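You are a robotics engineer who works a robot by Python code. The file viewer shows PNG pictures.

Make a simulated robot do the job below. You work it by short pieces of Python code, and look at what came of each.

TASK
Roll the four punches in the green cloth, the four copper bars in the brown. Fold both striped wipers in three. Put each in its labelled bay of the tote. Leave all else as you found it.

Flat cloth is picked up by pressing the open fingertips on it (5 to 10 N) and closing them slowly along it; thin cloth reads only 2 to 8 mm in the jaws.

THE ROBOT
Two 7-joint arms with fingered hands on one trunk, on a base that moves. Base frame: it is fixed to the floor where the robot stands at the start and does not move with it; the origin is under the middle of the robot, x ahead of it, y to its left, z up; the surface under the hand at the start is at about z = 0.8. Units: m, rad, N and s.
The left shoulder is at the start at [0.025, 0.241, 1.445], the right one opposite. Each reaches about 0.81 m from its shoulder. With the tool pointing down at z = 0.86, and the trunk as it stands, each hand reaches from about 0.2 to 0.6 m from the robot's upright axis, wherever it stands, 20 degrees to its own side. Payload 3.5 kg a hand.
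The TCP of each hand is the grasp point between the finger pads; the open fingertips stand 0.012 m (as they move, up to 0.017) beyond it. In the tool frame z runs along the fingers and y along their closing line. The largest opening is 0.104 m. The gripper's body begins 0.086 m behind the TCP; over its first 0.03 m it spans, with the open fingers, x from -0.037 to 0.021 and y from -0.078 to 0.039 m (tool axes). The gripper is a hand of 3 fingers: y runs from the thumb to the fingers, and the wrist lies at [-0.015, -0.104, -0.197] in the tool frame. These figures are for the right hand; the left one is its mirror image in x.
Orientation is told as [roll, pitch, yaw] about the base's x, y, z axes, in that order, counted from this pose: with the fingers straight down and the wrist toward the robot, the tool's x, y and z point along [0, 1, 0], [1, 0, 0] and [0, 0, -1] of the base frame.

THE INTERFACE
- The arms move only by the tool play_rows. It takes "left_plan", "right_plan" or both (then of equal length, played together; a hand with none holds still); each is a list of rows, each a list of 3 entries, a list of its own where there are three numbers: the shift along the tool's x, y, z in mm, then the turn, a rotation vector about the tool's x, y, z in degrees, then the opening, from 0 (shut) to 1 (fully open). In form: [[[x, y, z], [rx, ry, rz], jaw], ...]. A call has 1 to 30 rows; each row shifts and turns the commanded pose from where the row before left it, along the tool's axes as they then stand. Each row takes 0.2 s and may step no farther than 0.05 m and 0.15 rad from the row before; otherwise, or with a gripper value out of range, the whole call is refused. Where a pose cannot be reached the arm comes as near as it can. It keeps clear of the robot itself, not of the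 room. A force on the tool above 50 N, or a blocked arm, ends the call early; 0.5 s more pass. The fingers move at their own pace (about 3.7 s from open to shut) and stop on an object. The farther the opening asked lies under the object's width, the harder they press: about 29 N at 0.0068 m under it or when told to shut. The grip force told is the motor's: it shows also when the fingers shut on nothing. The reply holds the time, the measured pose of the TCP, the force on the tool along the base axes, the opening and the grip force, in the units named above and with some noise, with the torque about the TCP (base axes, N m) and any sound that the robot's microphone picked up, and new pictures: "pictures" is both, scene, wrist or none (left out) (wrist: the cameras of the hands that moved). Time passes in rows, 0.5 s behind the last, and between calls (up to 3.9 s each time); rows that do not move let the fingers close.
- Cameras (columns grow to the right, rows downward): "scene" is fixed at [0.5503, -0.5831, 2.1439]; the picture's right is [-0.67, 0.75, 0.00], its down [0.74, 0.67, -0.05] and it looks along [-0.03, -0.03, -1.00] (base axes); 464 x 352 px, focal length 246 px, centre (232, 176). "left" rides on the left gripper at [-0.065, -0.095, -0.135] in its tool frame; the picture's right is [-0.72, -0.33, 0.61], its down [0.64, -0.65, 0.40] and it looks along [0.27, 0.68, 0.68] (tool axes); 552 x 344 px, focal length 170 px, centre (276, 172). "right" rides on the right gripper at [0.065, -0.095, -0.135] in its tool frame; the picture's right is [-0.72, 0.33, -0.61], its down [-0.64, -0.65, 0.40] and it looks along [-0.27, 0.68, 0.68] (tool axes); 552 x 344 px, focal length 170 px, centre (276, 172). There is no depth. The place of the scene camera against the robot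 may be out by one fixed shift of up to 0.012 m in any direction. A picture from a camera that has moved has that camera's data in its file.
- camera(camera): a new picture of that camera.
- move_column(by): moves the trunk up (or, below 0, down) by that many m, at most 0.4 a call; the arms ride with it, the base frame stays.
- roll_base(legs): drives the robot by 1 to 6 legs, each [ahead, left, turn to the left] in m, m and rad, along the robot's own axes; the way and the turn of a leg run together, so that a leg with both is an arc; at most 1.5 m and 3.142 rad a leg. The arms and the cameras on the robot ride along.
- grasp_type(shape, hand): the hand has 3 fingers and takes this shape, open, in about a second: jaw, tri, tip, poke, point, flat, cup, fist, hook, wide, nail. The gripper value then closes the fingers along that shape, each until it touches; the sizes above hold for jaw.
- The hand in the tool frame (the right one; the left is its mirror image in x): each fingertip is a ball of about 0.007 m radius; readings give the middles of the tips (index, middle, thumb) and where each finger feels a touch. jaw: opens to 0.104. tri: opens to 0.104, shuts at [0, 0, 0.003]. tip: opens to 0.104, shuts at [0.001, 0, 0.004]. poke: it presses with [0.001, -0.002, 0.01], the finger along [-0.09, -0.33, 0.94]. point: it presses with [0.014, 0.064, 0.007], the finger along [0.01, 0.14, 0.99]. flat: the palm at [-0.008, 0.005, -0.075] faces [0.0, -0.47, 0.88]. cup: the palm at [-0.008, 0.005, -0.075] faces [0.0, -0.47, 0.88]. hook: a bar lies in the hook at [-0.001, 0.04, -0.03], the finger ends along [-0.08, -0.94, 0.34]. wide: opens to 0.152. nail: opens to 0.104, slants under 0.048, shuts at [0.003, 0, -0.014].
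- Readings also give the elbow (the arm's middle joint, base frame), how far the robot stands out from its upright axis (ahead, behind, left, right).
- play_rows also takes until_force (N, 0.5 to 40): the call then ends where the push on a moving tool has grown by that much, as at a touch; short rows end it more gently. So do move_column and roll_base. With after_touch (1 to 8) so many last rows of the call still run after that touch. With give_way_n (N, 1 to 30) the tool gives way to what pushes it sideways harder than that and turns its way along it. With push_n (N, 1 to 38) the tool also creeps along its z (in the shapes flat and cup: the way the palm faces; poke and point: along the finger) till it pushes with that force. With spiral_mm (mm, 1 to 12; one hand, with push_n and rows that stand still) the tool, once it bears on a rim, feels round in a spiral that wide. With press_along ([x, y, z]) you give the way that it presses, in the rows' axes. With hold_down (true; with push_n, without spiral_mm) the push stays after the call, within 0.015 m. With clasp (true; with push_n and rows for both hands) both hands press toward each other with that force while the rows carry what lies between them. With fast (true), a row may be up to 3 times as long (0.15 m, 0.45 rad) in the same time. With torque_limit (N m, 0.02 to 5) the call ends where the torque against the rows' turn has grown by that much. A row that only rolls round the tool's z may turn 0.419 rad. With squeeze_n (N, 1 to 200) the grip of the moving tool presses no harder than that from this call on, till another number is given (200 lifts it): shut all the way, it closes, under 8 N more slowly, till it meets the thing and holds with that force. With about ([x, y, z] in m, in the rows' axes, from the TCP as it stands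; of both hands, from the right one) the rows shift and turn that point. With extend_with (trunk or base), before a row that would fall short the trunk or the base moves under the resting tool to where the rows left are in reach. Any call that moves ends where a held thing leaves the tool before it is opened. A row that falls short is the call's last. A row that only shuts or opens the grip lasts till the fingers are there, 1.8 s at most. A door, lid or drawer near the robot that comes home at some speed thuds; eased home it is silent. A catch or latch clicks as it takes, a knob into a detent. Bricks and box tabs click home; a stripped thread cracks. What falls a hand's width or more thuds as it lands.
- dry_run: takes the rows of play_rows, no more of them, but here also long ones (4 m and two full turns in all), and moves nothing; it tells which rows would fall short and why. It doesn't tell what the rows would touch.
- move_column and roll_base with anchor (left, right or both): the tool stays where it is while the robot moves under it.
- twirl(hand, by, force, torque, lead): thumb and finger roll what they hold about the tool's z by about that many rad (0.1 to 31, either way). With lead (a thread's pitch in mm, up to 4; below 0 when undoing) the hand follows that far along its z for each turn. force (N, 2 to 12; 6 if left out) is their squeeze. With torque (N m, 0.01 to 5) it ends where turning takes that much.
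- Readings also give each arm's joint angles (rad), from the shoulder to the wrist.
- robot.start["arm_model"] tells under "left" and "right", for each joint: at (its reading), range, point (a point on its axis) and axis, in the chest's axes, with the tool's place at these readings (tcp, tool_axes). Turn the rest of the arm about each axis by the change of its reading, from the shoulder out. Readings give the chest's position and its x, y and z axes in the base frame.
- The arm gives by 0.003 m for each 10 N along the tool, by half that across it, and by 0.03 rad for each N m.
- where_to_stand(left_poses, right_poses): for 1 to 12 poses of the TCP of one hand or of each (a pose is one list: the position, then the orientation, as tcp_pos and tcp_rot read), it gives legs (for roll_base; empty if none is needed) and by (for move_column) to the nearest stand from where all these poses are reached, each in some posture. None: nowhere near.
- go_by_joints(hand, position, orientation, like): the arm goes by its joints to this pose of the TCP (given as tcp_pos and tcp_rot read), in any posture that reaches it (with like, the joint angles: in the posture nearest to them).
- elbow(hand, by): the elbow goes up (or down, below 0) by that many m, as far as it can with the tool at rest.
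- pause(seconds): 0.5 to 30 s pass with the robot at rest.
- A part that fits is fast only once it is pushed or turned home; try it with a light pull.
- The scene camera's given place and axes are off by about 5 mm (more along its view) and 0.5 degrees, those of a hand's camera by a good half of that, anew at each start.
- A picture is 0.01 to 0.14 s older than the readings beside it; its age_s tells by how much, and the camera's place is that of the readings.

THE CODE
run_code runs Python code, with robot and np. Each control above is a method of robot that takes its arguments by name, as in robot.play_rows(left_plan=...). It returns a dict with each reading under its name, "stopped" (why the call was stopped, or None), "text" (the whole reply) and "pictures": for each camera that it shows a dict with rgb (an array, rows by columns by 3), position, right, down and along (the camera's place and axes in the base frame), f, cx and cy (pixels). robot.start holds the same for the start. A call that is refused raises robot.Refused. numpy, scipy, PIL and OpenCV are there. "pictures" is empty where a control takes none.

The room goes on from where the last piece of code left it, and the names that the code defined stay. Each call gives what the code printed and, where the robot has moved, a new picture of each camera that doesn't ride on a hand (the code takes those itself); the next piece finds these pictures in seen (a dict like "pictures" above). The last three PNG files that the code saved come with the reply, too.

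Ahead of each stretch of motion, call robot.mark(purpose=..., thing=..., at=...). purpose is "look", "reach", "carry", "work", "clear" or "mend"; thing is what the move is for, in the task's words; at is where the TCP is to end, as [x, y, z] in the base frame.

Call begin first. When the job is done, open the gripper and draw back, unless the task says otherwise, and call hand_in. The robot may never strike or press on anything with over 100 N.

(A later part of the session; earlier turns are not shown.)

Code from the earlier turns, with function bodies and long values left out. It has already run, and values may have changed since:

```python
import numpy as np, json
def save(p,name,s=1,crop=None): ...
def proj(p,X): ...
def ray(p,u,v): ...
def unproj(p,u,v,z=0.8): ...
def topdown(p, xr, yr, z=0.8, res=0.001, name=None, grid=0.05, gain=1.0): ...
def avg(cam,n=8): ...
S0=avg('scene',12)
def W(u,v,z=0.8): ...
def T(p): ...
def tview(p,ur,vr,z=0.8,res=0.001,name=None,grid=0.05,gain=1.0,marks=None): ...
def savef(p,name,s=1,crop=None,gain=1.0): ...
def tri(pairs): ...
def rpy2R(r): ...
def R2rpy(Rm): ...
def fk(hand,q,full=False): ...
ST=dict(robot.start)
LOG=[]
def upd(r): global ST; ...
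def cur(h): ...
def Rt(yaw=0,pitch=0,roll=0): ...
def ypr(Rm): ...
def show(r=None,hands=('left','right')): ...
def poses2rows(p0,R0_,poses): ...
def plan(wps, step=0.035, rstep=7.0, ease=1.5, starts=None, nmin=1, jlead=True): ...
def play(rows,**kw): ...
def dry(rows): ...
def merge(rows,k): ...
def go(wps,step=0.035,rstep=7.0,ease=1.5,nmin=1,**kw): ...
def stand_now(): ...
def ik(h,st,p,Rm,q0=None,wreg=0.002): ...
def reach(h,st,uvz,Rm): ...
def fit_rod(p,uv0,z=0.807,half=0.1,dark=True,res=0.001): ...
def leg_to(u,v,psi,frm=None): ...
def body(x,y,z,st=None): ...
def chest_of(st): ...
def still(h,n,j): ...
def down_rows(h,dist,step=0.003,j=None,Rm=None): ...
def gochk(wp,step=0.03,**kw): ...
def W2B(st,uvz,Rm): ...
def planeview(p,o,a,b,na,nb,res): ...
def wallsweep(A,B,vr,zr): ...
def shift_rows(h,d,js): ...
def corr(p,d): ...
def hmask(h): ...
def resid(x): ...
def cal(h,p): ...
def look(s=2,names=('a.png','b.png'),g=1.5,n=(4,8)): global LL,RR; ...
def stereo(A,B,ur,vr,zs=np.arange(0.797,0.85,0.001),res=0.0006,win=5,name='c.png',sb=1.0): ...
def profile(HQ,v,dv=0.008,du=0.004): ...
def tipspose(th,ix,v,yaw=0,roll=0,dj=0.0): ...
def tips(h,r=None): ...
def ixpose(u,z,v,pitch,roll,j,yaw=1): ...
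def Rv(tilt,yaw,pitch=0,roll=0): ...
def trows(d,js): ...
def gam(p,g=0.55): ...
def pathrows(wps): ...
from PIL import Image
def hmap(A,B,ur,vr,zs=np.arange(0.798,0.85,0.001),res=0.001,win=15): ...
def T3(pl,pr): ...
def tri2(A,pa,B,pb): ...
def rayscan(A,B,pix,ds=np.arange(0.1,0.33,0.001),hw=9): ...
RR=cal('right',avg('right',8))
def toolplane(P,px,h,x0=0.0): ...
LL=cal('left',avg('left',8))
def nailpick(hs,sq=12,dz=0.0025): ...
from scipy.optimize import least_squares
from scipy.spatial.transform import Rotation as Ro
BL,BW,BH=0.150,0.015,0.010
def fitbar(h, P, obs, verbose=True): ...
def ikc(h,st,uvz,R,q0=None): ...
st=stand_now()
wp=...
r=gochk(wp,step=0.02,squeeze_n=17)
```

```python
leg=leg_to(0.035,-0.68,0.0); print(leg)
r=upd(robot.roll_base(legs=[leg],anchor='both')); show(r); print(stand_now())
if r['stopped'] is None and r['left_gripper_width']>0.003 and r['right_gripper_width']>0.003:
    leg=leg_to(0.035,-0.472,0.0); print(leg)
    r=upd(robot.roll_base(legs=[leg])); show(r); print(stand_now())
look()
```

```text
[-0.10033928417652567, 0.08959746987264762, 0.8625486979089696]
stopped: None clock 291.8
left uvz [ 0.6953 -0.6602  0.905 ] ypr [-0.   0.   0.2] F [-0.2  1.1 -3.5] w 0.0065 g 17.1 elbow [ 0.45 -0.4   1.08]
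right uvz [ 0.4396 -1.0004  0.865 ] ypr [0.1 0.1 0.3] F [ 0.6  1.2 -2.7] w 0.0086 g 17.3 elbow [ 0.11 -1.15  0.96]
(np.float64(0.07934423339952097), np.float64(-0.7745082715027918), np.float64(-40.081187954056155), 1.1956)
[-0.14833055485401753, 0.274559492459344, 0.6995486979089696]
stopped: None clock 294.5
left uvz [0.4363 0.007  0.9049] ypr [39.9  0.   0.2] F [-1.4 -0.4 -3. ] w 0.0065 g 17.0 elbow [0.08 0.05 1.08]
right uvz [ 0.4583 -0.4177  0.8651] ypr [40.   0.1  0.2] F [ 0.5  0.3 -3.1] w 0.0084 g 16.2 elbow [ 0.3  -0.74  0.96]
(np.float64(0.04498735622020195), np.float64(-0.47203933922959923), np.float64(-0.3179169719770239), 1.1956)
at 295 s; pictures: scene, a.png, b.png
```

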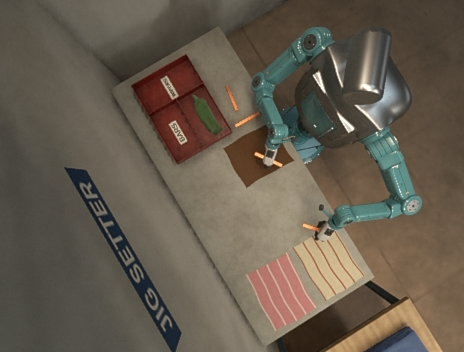

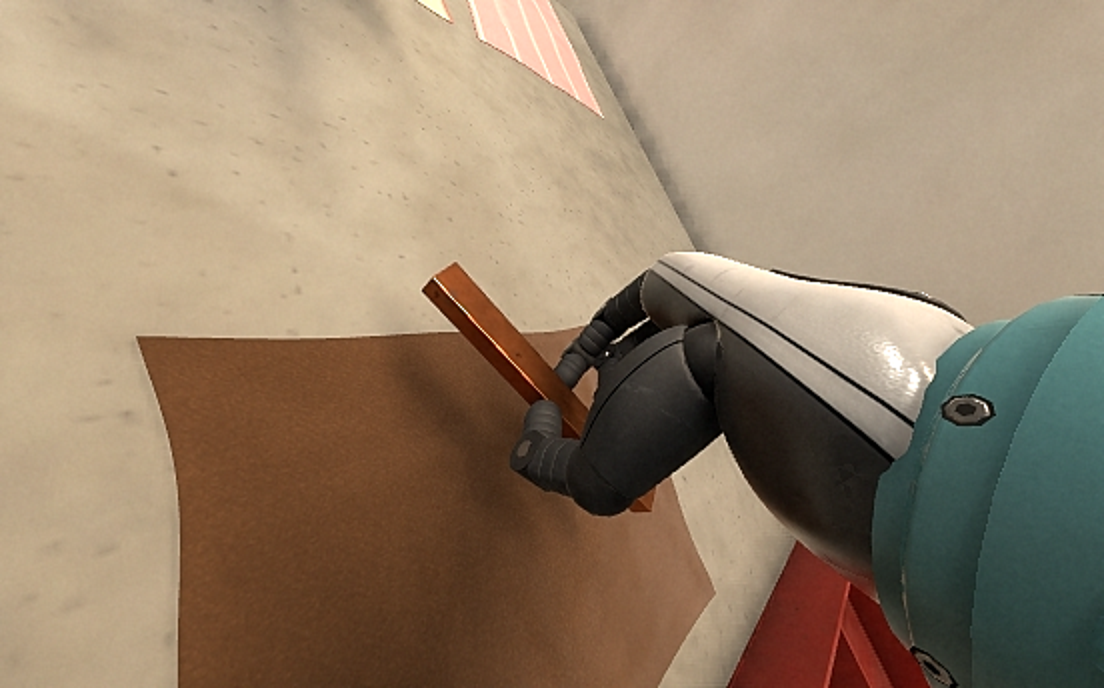

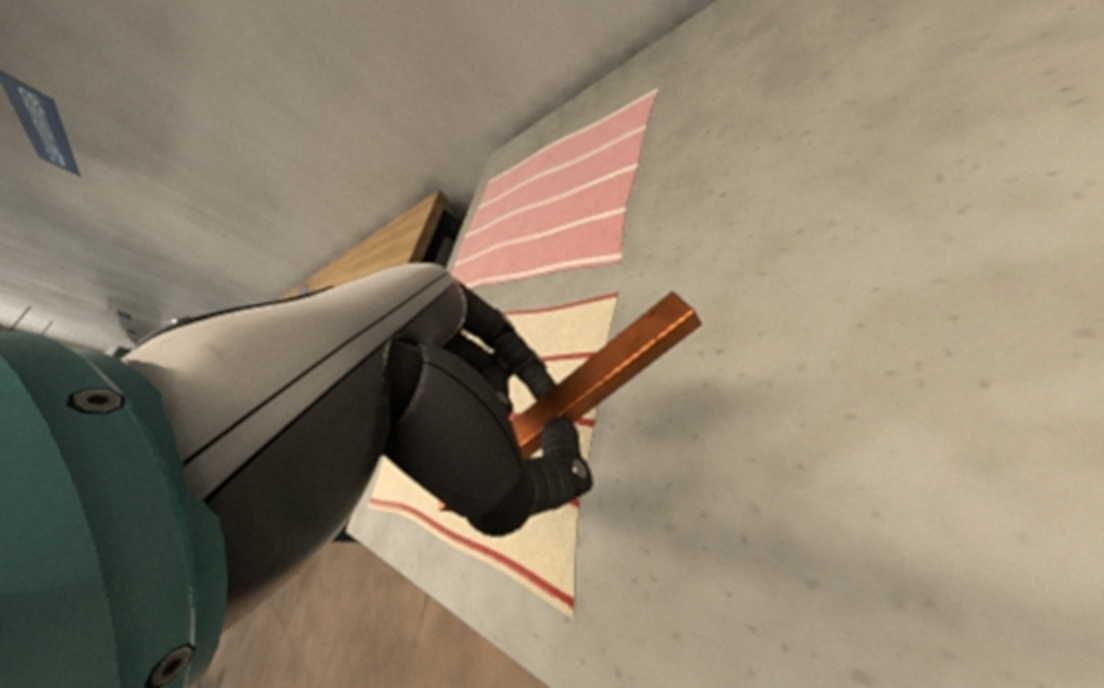

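```python
for x in LOG[-2:]:
    t=x['text'] if isinstance(x,dict) else str(x)
    print([l for l in t.split('\n') if any(k in l for k in ('short','sound','stop','bump','heard'))])
S=avg('scene',6)
a=np.asarray(tview(S,(0.3,1.0),(-1.2,-0.55),z=0.86,res=0.001,grid=None)); b=np.asarray(tview(S0,(0.3,1.0),(-1.2,-0.55),z=0.86,res=0.001,grid=None))
Image.fromarray(np.concatenate([a,b],1).astype(np.uint8)).save('c.png')
savef(RR,'a.png',s=7,crop=(190,120,350,275),gain=1.5)
xr=fitbar('right',RR,[((1,1,-1),(456,262)),((1,-1,-1),(436,275)),((1,-1,1),(422,290)),((-1,-1,1),(650,511))])
xl=fitbar('left',LL,[((-1,1,-1),(673,291)),((-1,-1,-1),(693,309)),((-1,-1,1),(701,324)),((1,-1,1),(440,506))])
tview(RR,(0.30,0.65),(-0.62,-0.32),z=0.802,res=0.0004,name='b.png',gain=1.3)
```

```text
['cut short: leg 1']
[]
right centre [  2.9   0.1 -13.1] rot deg [ 2.  -1.5  7.8] res [-0.1  0.2 -1.2  0.4  1.4 -0.4 -0.4 -0.1  0.2  0.1 -0.8  0.7]
left centre [ -2.8   0.2 -12.6] rot deg [ 1.3  8.8 -2.1] res [-0.   0.1  0.7  0.4 -0.8 -0.4  0.2  0.  -0.2  0.1 -0.4  0.5]
at 295 s; pictures: c.png, a.png, b.png
```

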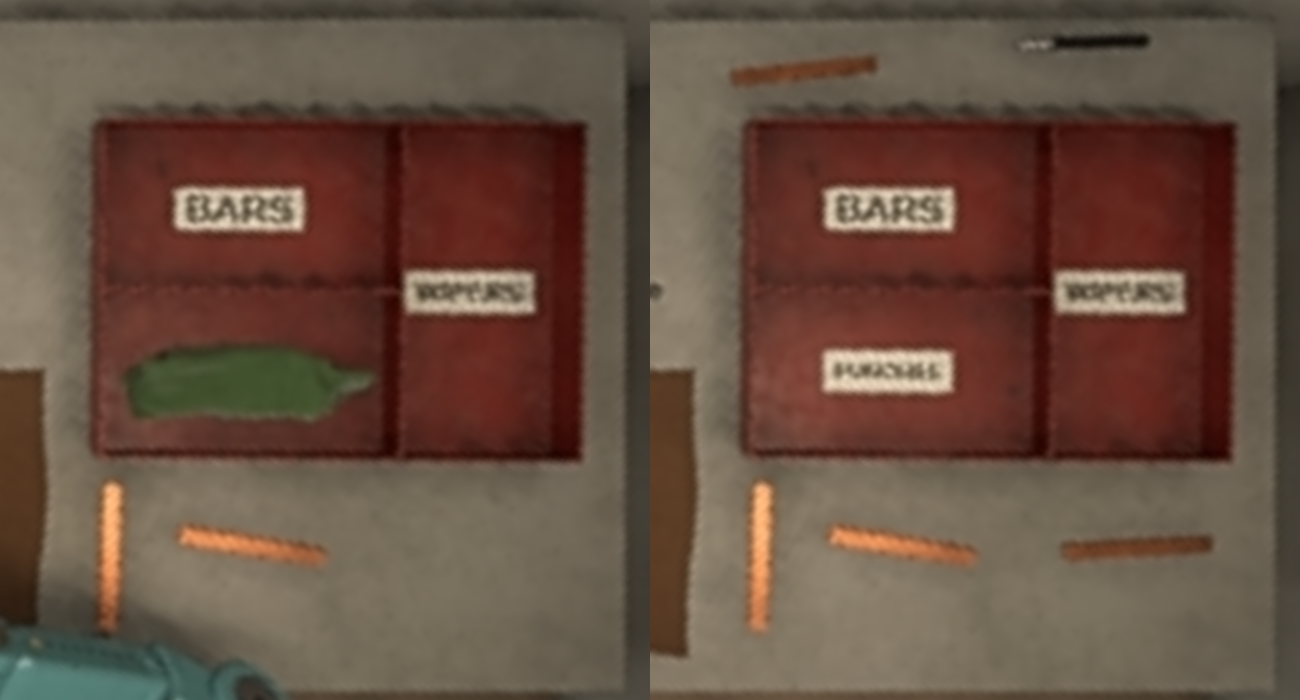

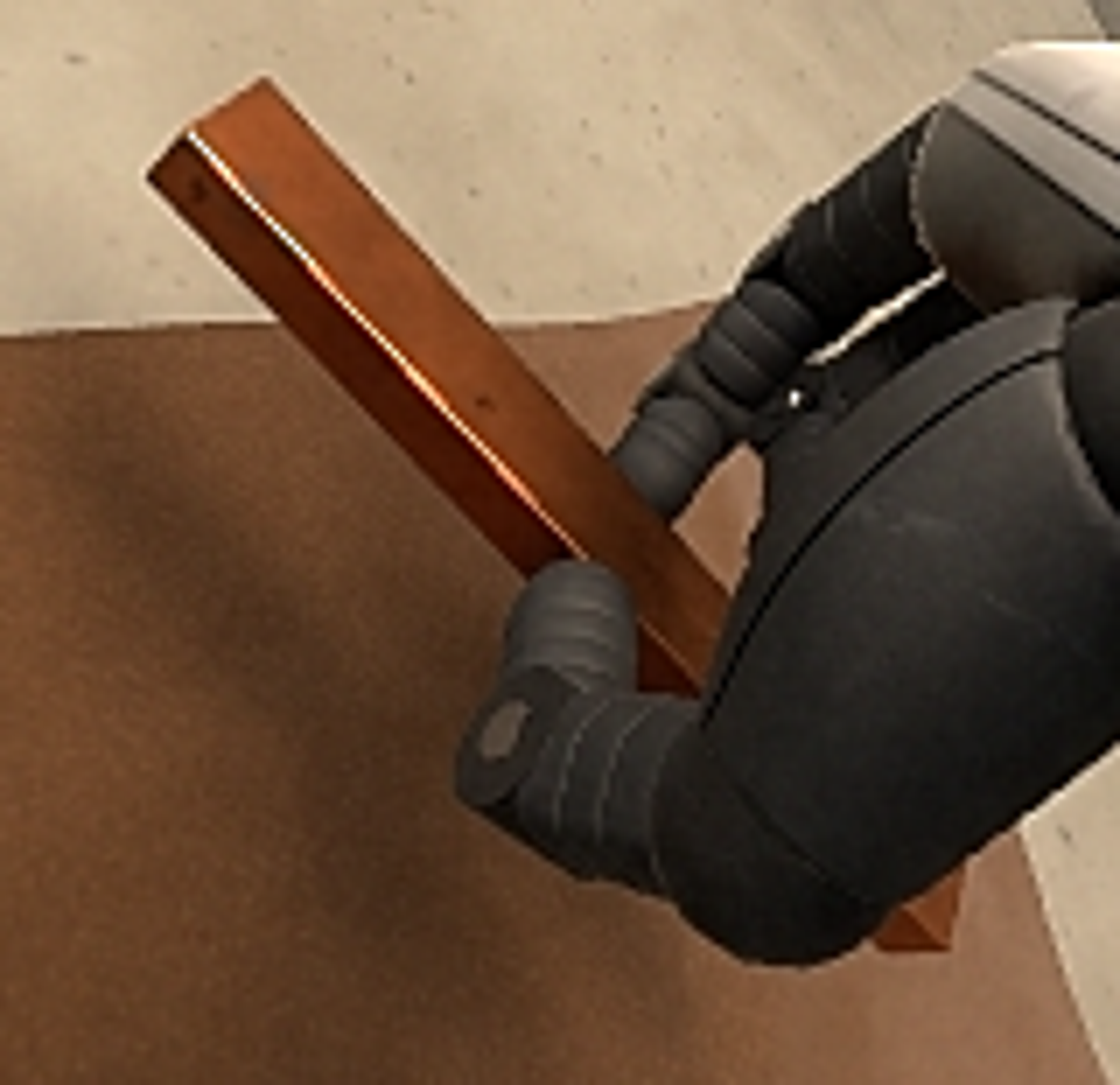

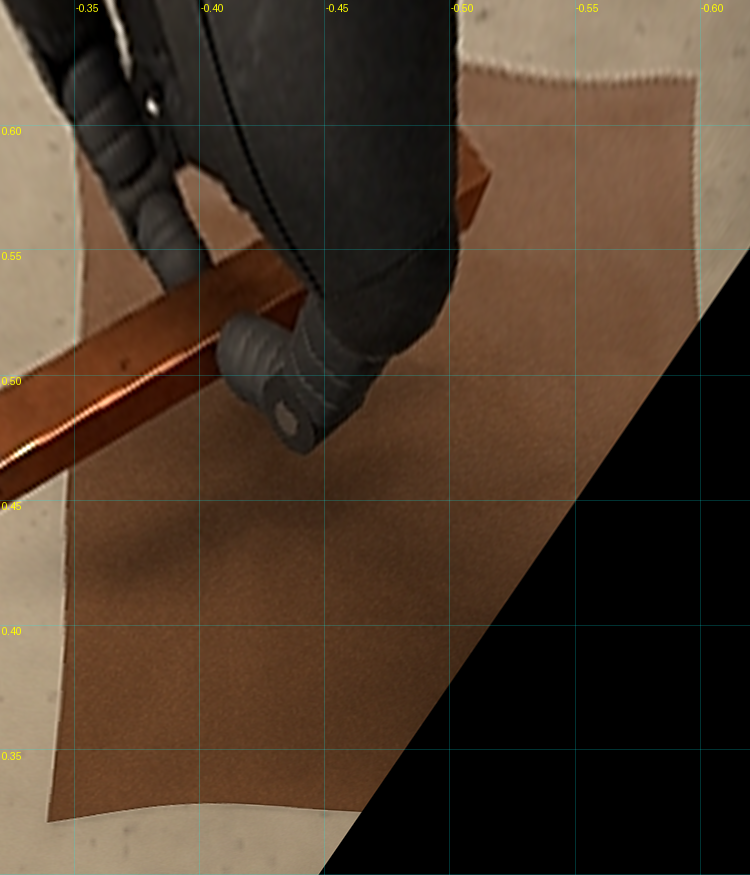

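```python
def tcp_for_bar(x,uvz,Rbar,usepitch=True):
    # Rbar: wanted bar axes (like a tool frame); x: in-hand fit
    rv=np.array(x[3:6]).copy(); rv[0]=0
    if not usepitch: rv[1]=0
    R=Rbar@Ro.from_rotvec(rv).as_matrix().T
    p=np.array(W(*uvz))-R@x[:3]
    return tuple(T(p)),R
pA,RA=tcp_for_bar(xr,(0.4175,-0.471,0.8085),Rt(0)); print(pA,ypr(RA))
robot.mark(purpose='carry',thing='copper bar onto the brown cloth',at=list(W(*pA)))
wp={'right':[((pA[0]+0.004,pA[1]+0.006,0.83),RA,0),((pA[0],pA[1],pA[2]+0.008),RA,0)],
    'left':[((0.44,-0.12,0.885),Rt(20),0),((0.44,-0.21,0.87),Rt(5),0)]}
r=gochk(wp,step=0.022); show(r)
look()
```

```text
(np.float64(0.41772338135091425), np.float64(-0.4735311361125929), np.float64(0.7953265362669207)) [ 7.8 -0.1  1.5]
stopped: None clock 297.4
left uvz [ 0.4394 -0.2092  0.8703] ypr [ 5.1 -0.2  0. ] F [-0.9  1.1 -3.5] w 0.0065 g 16.7 elbow [0.15 0.   1.01]
right uvz [ 0.4171 -0.4732  0.803 ] ypr [7.8 0.  1.5] F [-0.3  0.7 -2.5] w 0.0084 g 16.5 elbow [ 0.22 -0.76  0.92]
at 297 s; pictures: scene, a.png, b.png
```

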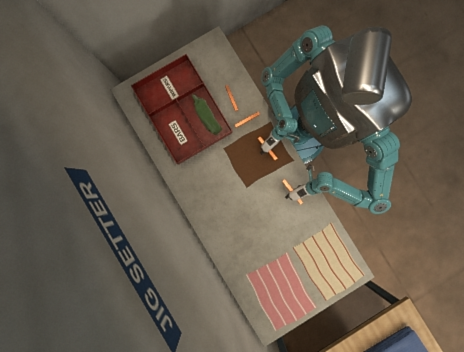

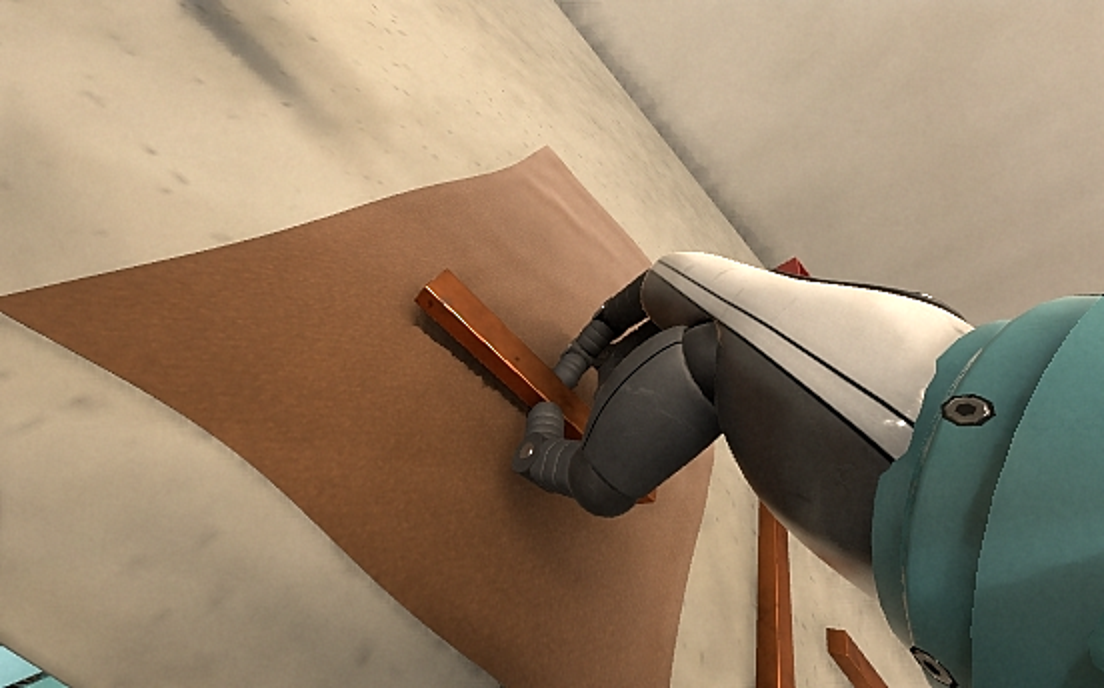

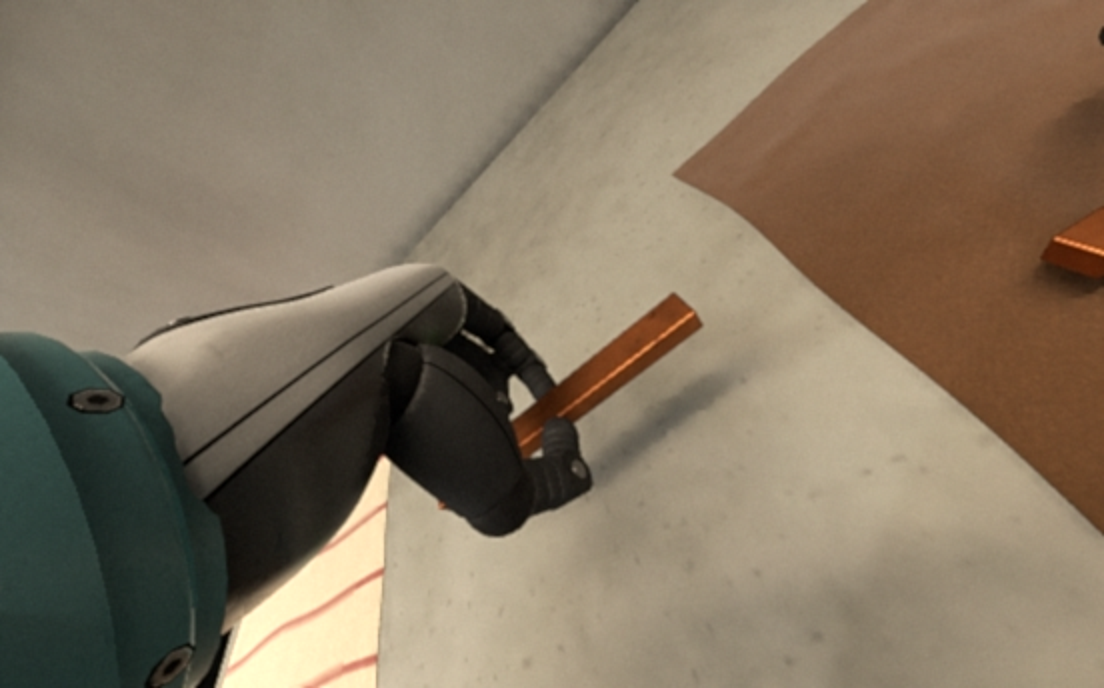

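```python
xr=fitbar('right',RR,[((1,1,-1),(448,268)),((1,-1,-1),(428,284)),((1,-1,1),(414,298)),((-1,-1,1),(654,501))])
pA,RA=tcp_for_bar(xr,(0.4175,-0.471,0.8085),Rt(0)); print(pA,ypr(RA))
wp={'right':[((pA[0],pA[1],0.7955),RA,0)]}
r=gochk(wp,step=0.003,until_force=4.5); show(r,('right',))
robot.mark(purpose='clear',thing='copper bar',at=list(W(pA[0],pA[1],0.83)))
rows={'right':still('right',3,0.25)+[[[0,0,-z],[0,0,0],0.27] for z in (5,12,16)]}
r=play(rows); show(r,('right',))
look()
tview(RR,(0.36,0.50),(-0.62,-0.32),z=0.812,res=0.0003,name='c.png',gain=1.3,grid=0.02)
```

```text
right centre [  2.9   0.3 -13.1] rot deg [ 1.9 -1.9  3.3] res [-0.4  0.  -1.1  0.3  1.7 -0.  -0.5  0.   0.2  0.2 -0.8  0.7]
(np.float64(0.41737438792507336), np.float64(-0.47346090830271576), np.float64(0.7953005303459135)) [ 3.3 -0.1  1.9]
stopped: None clock 298.7
right uvz [ 0.4179 -0.4734  0.7967] ypr [ 3.2 -0.3  1.6] F [ 0.5  0.3 -0.2] w 0.0084 g 17.2 elbow [ 0.22 -0.75  0.92]
stopped: None clock 301.1
right uvz [ 0.418  -0.4746  0.8291] ypr [ 3.3 -0.2  1.7] F [-0.1  0.5  0.4] w 0.0281 g 0.0 elbow [ 0.23 -0.75  0.92]
at 301 s; pictures: scene, a.png, b.png, c.png
```

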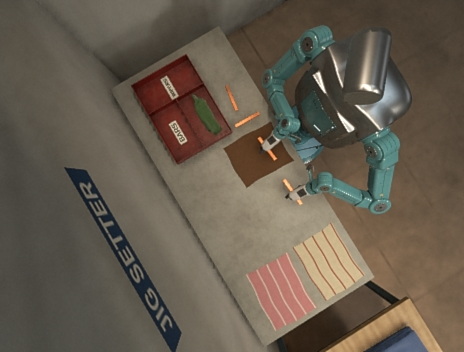

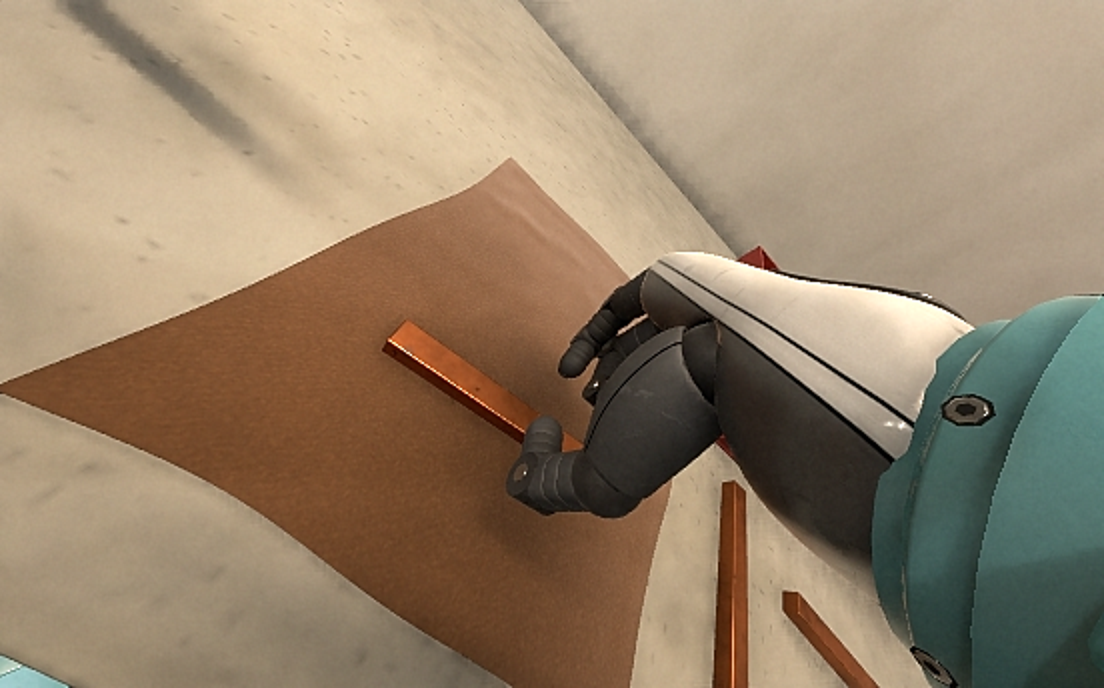

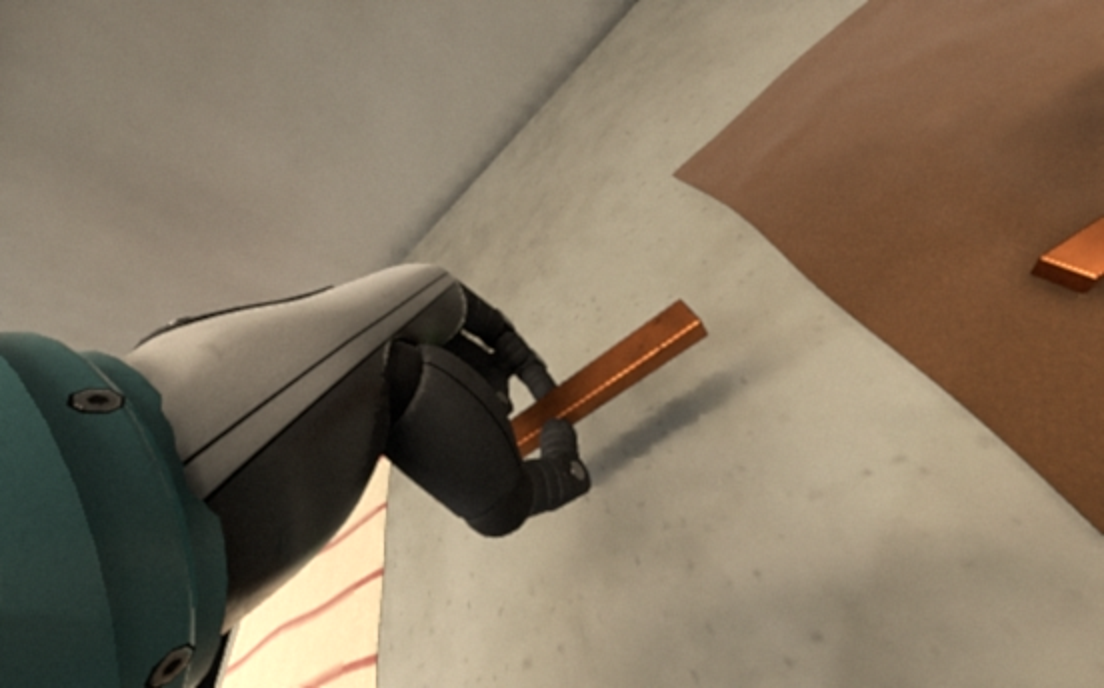

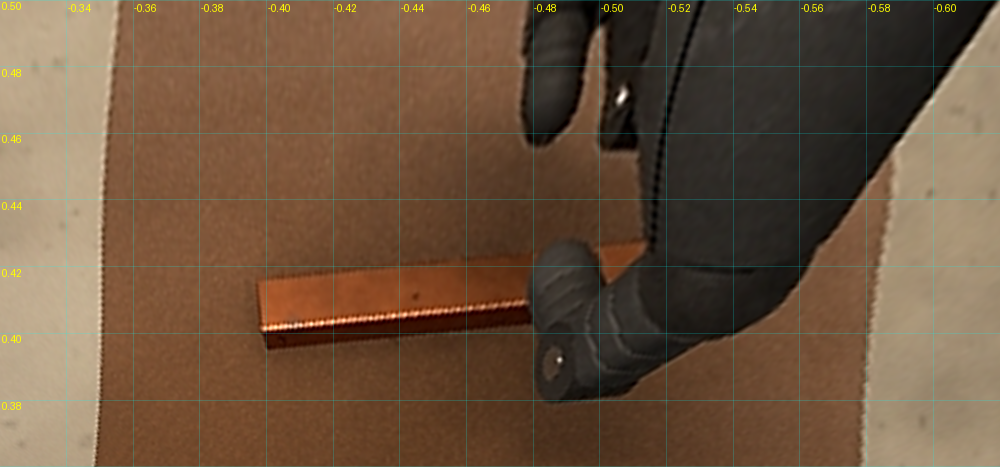

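```python
xl=fitbar('left',LL,[((-1,1,-1),(680,298)),((-1,-1,-1),(700,318)),((-1,-1,1),(708,333))])
xl[3:]=np.radians([0,8.5,-1])
YB=5.5
pB,RB=tcp_for_bar(xl,(0.4368,-0.4705,0.814),Rt(YB,20)); print(pB,ypr(RB))
robot.mark(purpose='carry',thing='copper bar onto the brown cloth',at=list(W(*pB)))
wp={'left':[((0.44,-0.40,0.845),RB,0),((pB[0],pB[1],pB[2]+0.016),RB,0)],
    'right':[((0.43,-0.70,0.845),Rt(-5),0.27),((0.4372,-0.8114,0.822),Rt(-9),0.27)]}
r=gochk(wp,step=0.024,squeeze_n=11); show(r)
look()
```

```text
left centre [ -1.9  -0.3 -11.9] rot deg [1.4 6.2 3.5] res [ 0.4 -0.4  0.3  0.7 -0.8 -0.4  0.  -0.2  0.1  0.5]
(np.float64(0.4329929843177844), np.float64(-0.4707458228521436), np.float64(0.8026074869756493)) [ 4.4 19.9 -8.9]
stopped: None clock 304.7
left uvz [ 0.432  -0.4714  0.8176] ypr [ 4.4 20.  -8.7] F [-0.7  0.4 -3.5] w 0.0073 g 11.2 elbow [ 0.28 -0.19  0.94]
right uvz [ 0.4371 -0.8112  0.8209] ypr [-8.9  0.1  0.4] F [-0.1  0.5  0.6] w 0.0281 g 0.0 elbow [ 0.12 -0.99  1.07]
at 305 s; pictures: scene, a.png, b.png
```

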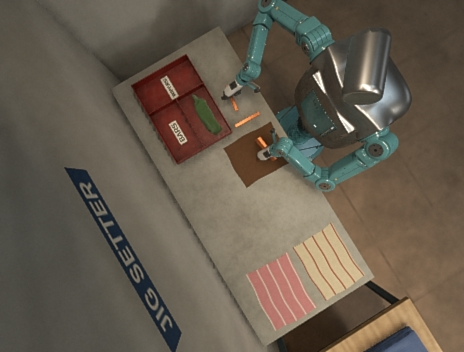

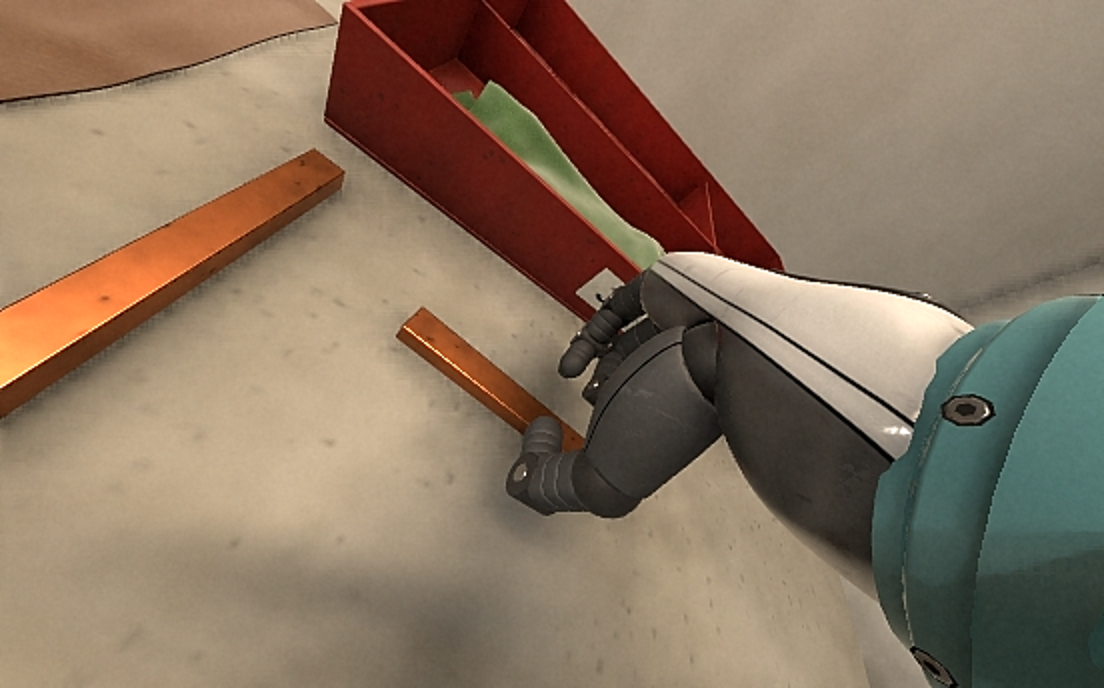

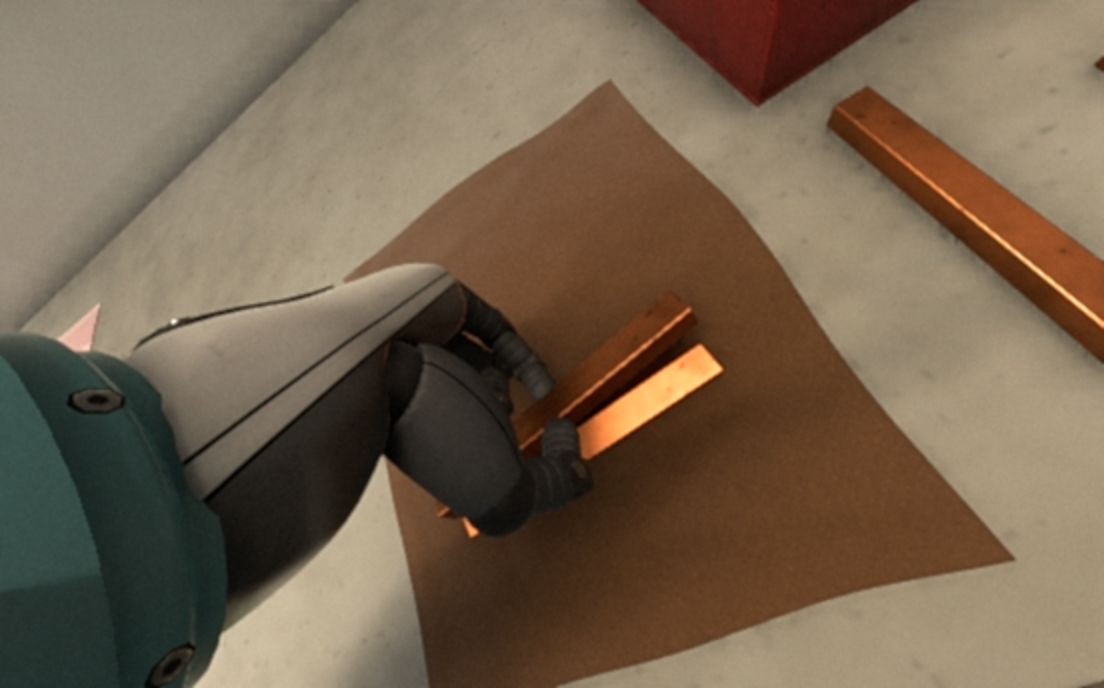

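```python
savef(LL,'a.png',s=7,crop=(205,135,375,280),gain=1.3)
tview(RR,(0.33,0.52),(-0.90,-0.62),z=0.810,res=0.0003,name='b.png',gain=1.1,grid=0.02)
tview(LL,(0.33,0.52),(-0.72,-0.36),z=0.811,res=0.0003,name='c.png',gain=1.1,grid=0.02)
xl=fitbar('left',LL,[((-1,1,-1),(669,290)),((-1,-1,-1),(690,308)),((-1,-1,1),(697,323)),((1,-1,1),(437,514))])
```

```text
left centre [ -2.7  -0.4 -12.8] rot deg [ 0.7 11.5 -5.6] res [ 0.   0.8  0.6  0.1 -0.8 -0.6  0.3 -0.2 -0.2 -0.3 -0.6  0.3]
at 305 s; pictures: a.png, b.png, c.png
```

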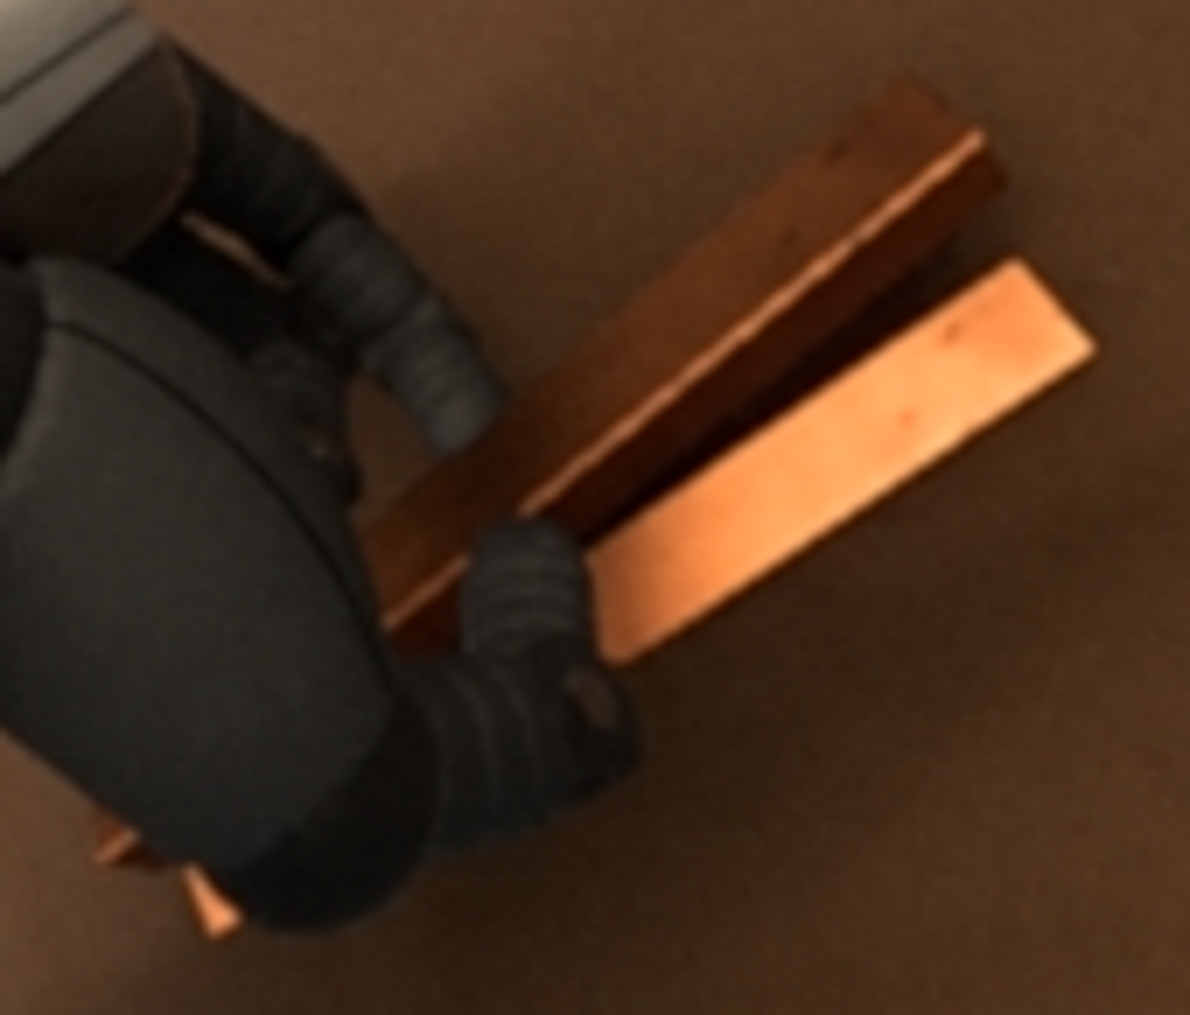

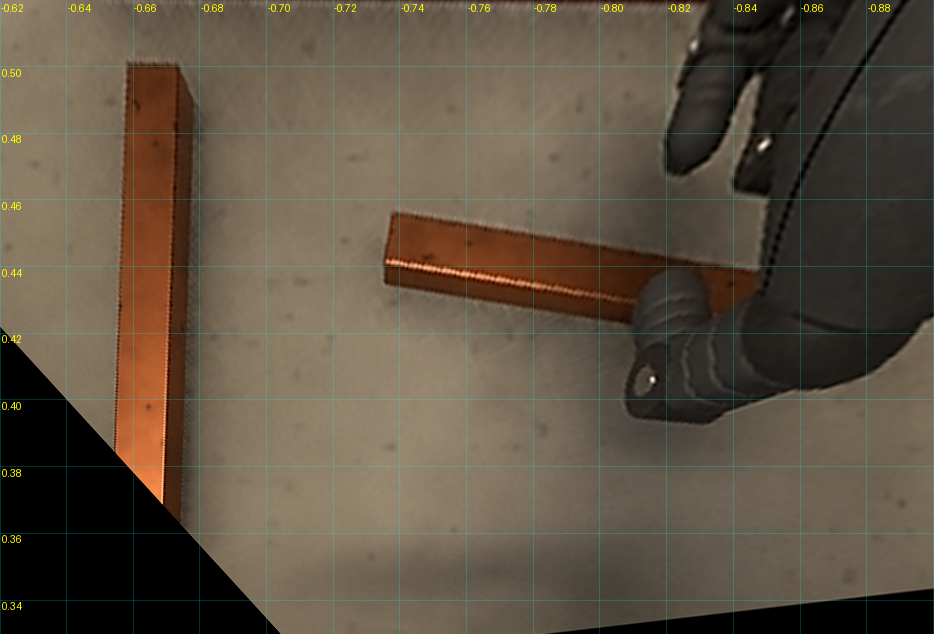

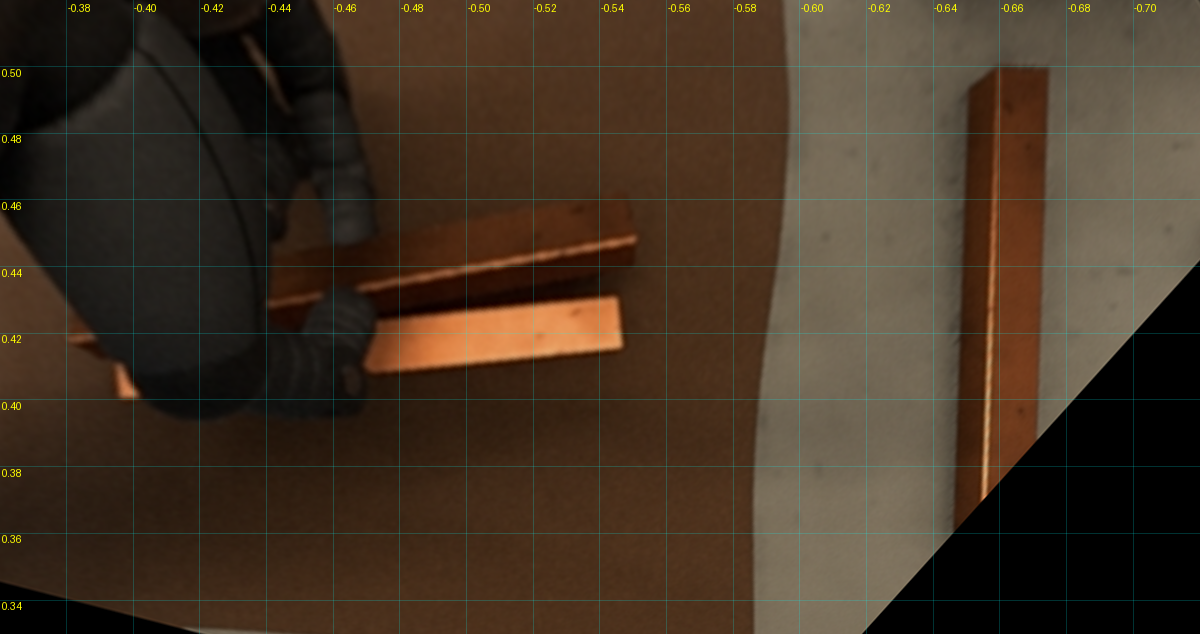

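```python
xl=fitbar('left',LL,[((-1,1,-1),(669,290)),((-1,-1,-1),(691,308)),((-1,-1,1),(697,323)),((1,-1,-1),(438,515))])
def barworld(h,x):
    p,R=cur(h); Rb=R@Ro.from_rotvec(x[3:]).as_matrix(); c=p+R@x[:3]
    return np.round(T(c),4),np.round(T(c+Rb[:,0]*0.075),4),np.round(T(c-Rb[:,0]*0.075),4),ypr(Rb)
print(barworld('left',xl))
ims=[]
for i in range(6):
    p=robot.camera(camera='left'); pic=p['pictures']['left']; ims.append(np.asarray(pic['rgb'])[135:200,300:370]); print(p.get('clock'),end=' ')
Image.fromarray(np.concatenate(ims,1)).resize((420*3,65*3)).save('a.png')
```

```text
left centre [ -1.2  -2.1 -10.4] rot deg [-0.6  5.  -3.6] res [-0.2  0.1 -0.   0.4  0.  -0.9 -0.5 -0.5  0.2 -1.5  1.1 -0.2]
(array([ 0.4336, -0.4709,  0.8282]), array([ 0.4218, -0.3969,  0.8253]), array([ 0.4453, -0.5449,  0.8312]), array([ 8.2, 19.7, -2.4]))
None None None None None None
at 305 s; pictures: a.png
```

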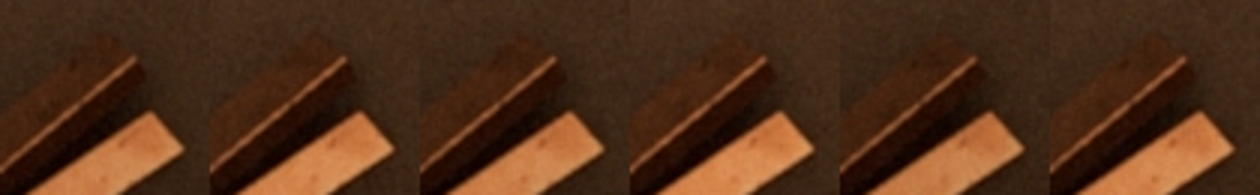

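```python
p,R=cur('left'); Rn=Ro.from_euler('z',-4.0,degrees=True).as_matrix()@R
wp={'left':[((0.4352,-0.4715,0.8022),Rn,0)],'right':[((0.4367,-0.8135,0.799),Rt(-9),0.27)]}
r=gochk(wp,step=0.005,until_force=5); show(r)
robot.mark(purpose='clear',thing='copper bar',at=list(W(0.435,-0.4715,0.835)))
rows=pathrows({'left':[((0.4352,-0.4715,0.8022),None,0.15),((0.4352,-0.4715,0.8024),None,0.22),((0.4352,-0.4715,0.803),None,0.24),((0.4352,-0.4715,0.809),None,0.26),((0.4352,-0.4715,0.821),None,0.27),((0.4352,-0.475,0.835),None,0.27)]})
r=play(rows); show(r,('left',))
look()
tview(LL,(0.33,0.52),(-0.72,-0.36),z=0.811,res=0.0003,name='c.png',gain=1.1,grid=0.02)
```

```text
stopped: None clock 306.4
left uvz [ 0.4349 -0.4712  0.8036] ypr [ 0.5 20.  -8.8] F [-0.5  1.2 -2.8] w 0.0076 g 10.9 elbow [ 0.28 -0.19  0.94]
right uvz [ 0.4368 -0.8135  0.799 ] ypr [-8.8 -0.1 -0.3] F [ 0.6 -0.1  0.8] w 0.0281 g 0.0 elbow [ 0.12 -0.99  1.06]
stopped: None clock 308.7
left uvz [ 0.4353 -0.4747  0.8344] ypr [ 0.5 20.  -8.8] F [-0.9 -0.5 -0.8] w 0.0278 g 0.1 elbow [ 0.29 -0.19  0.95]
at 309 s; pictures: scene, a.png, b.png, c.png
```

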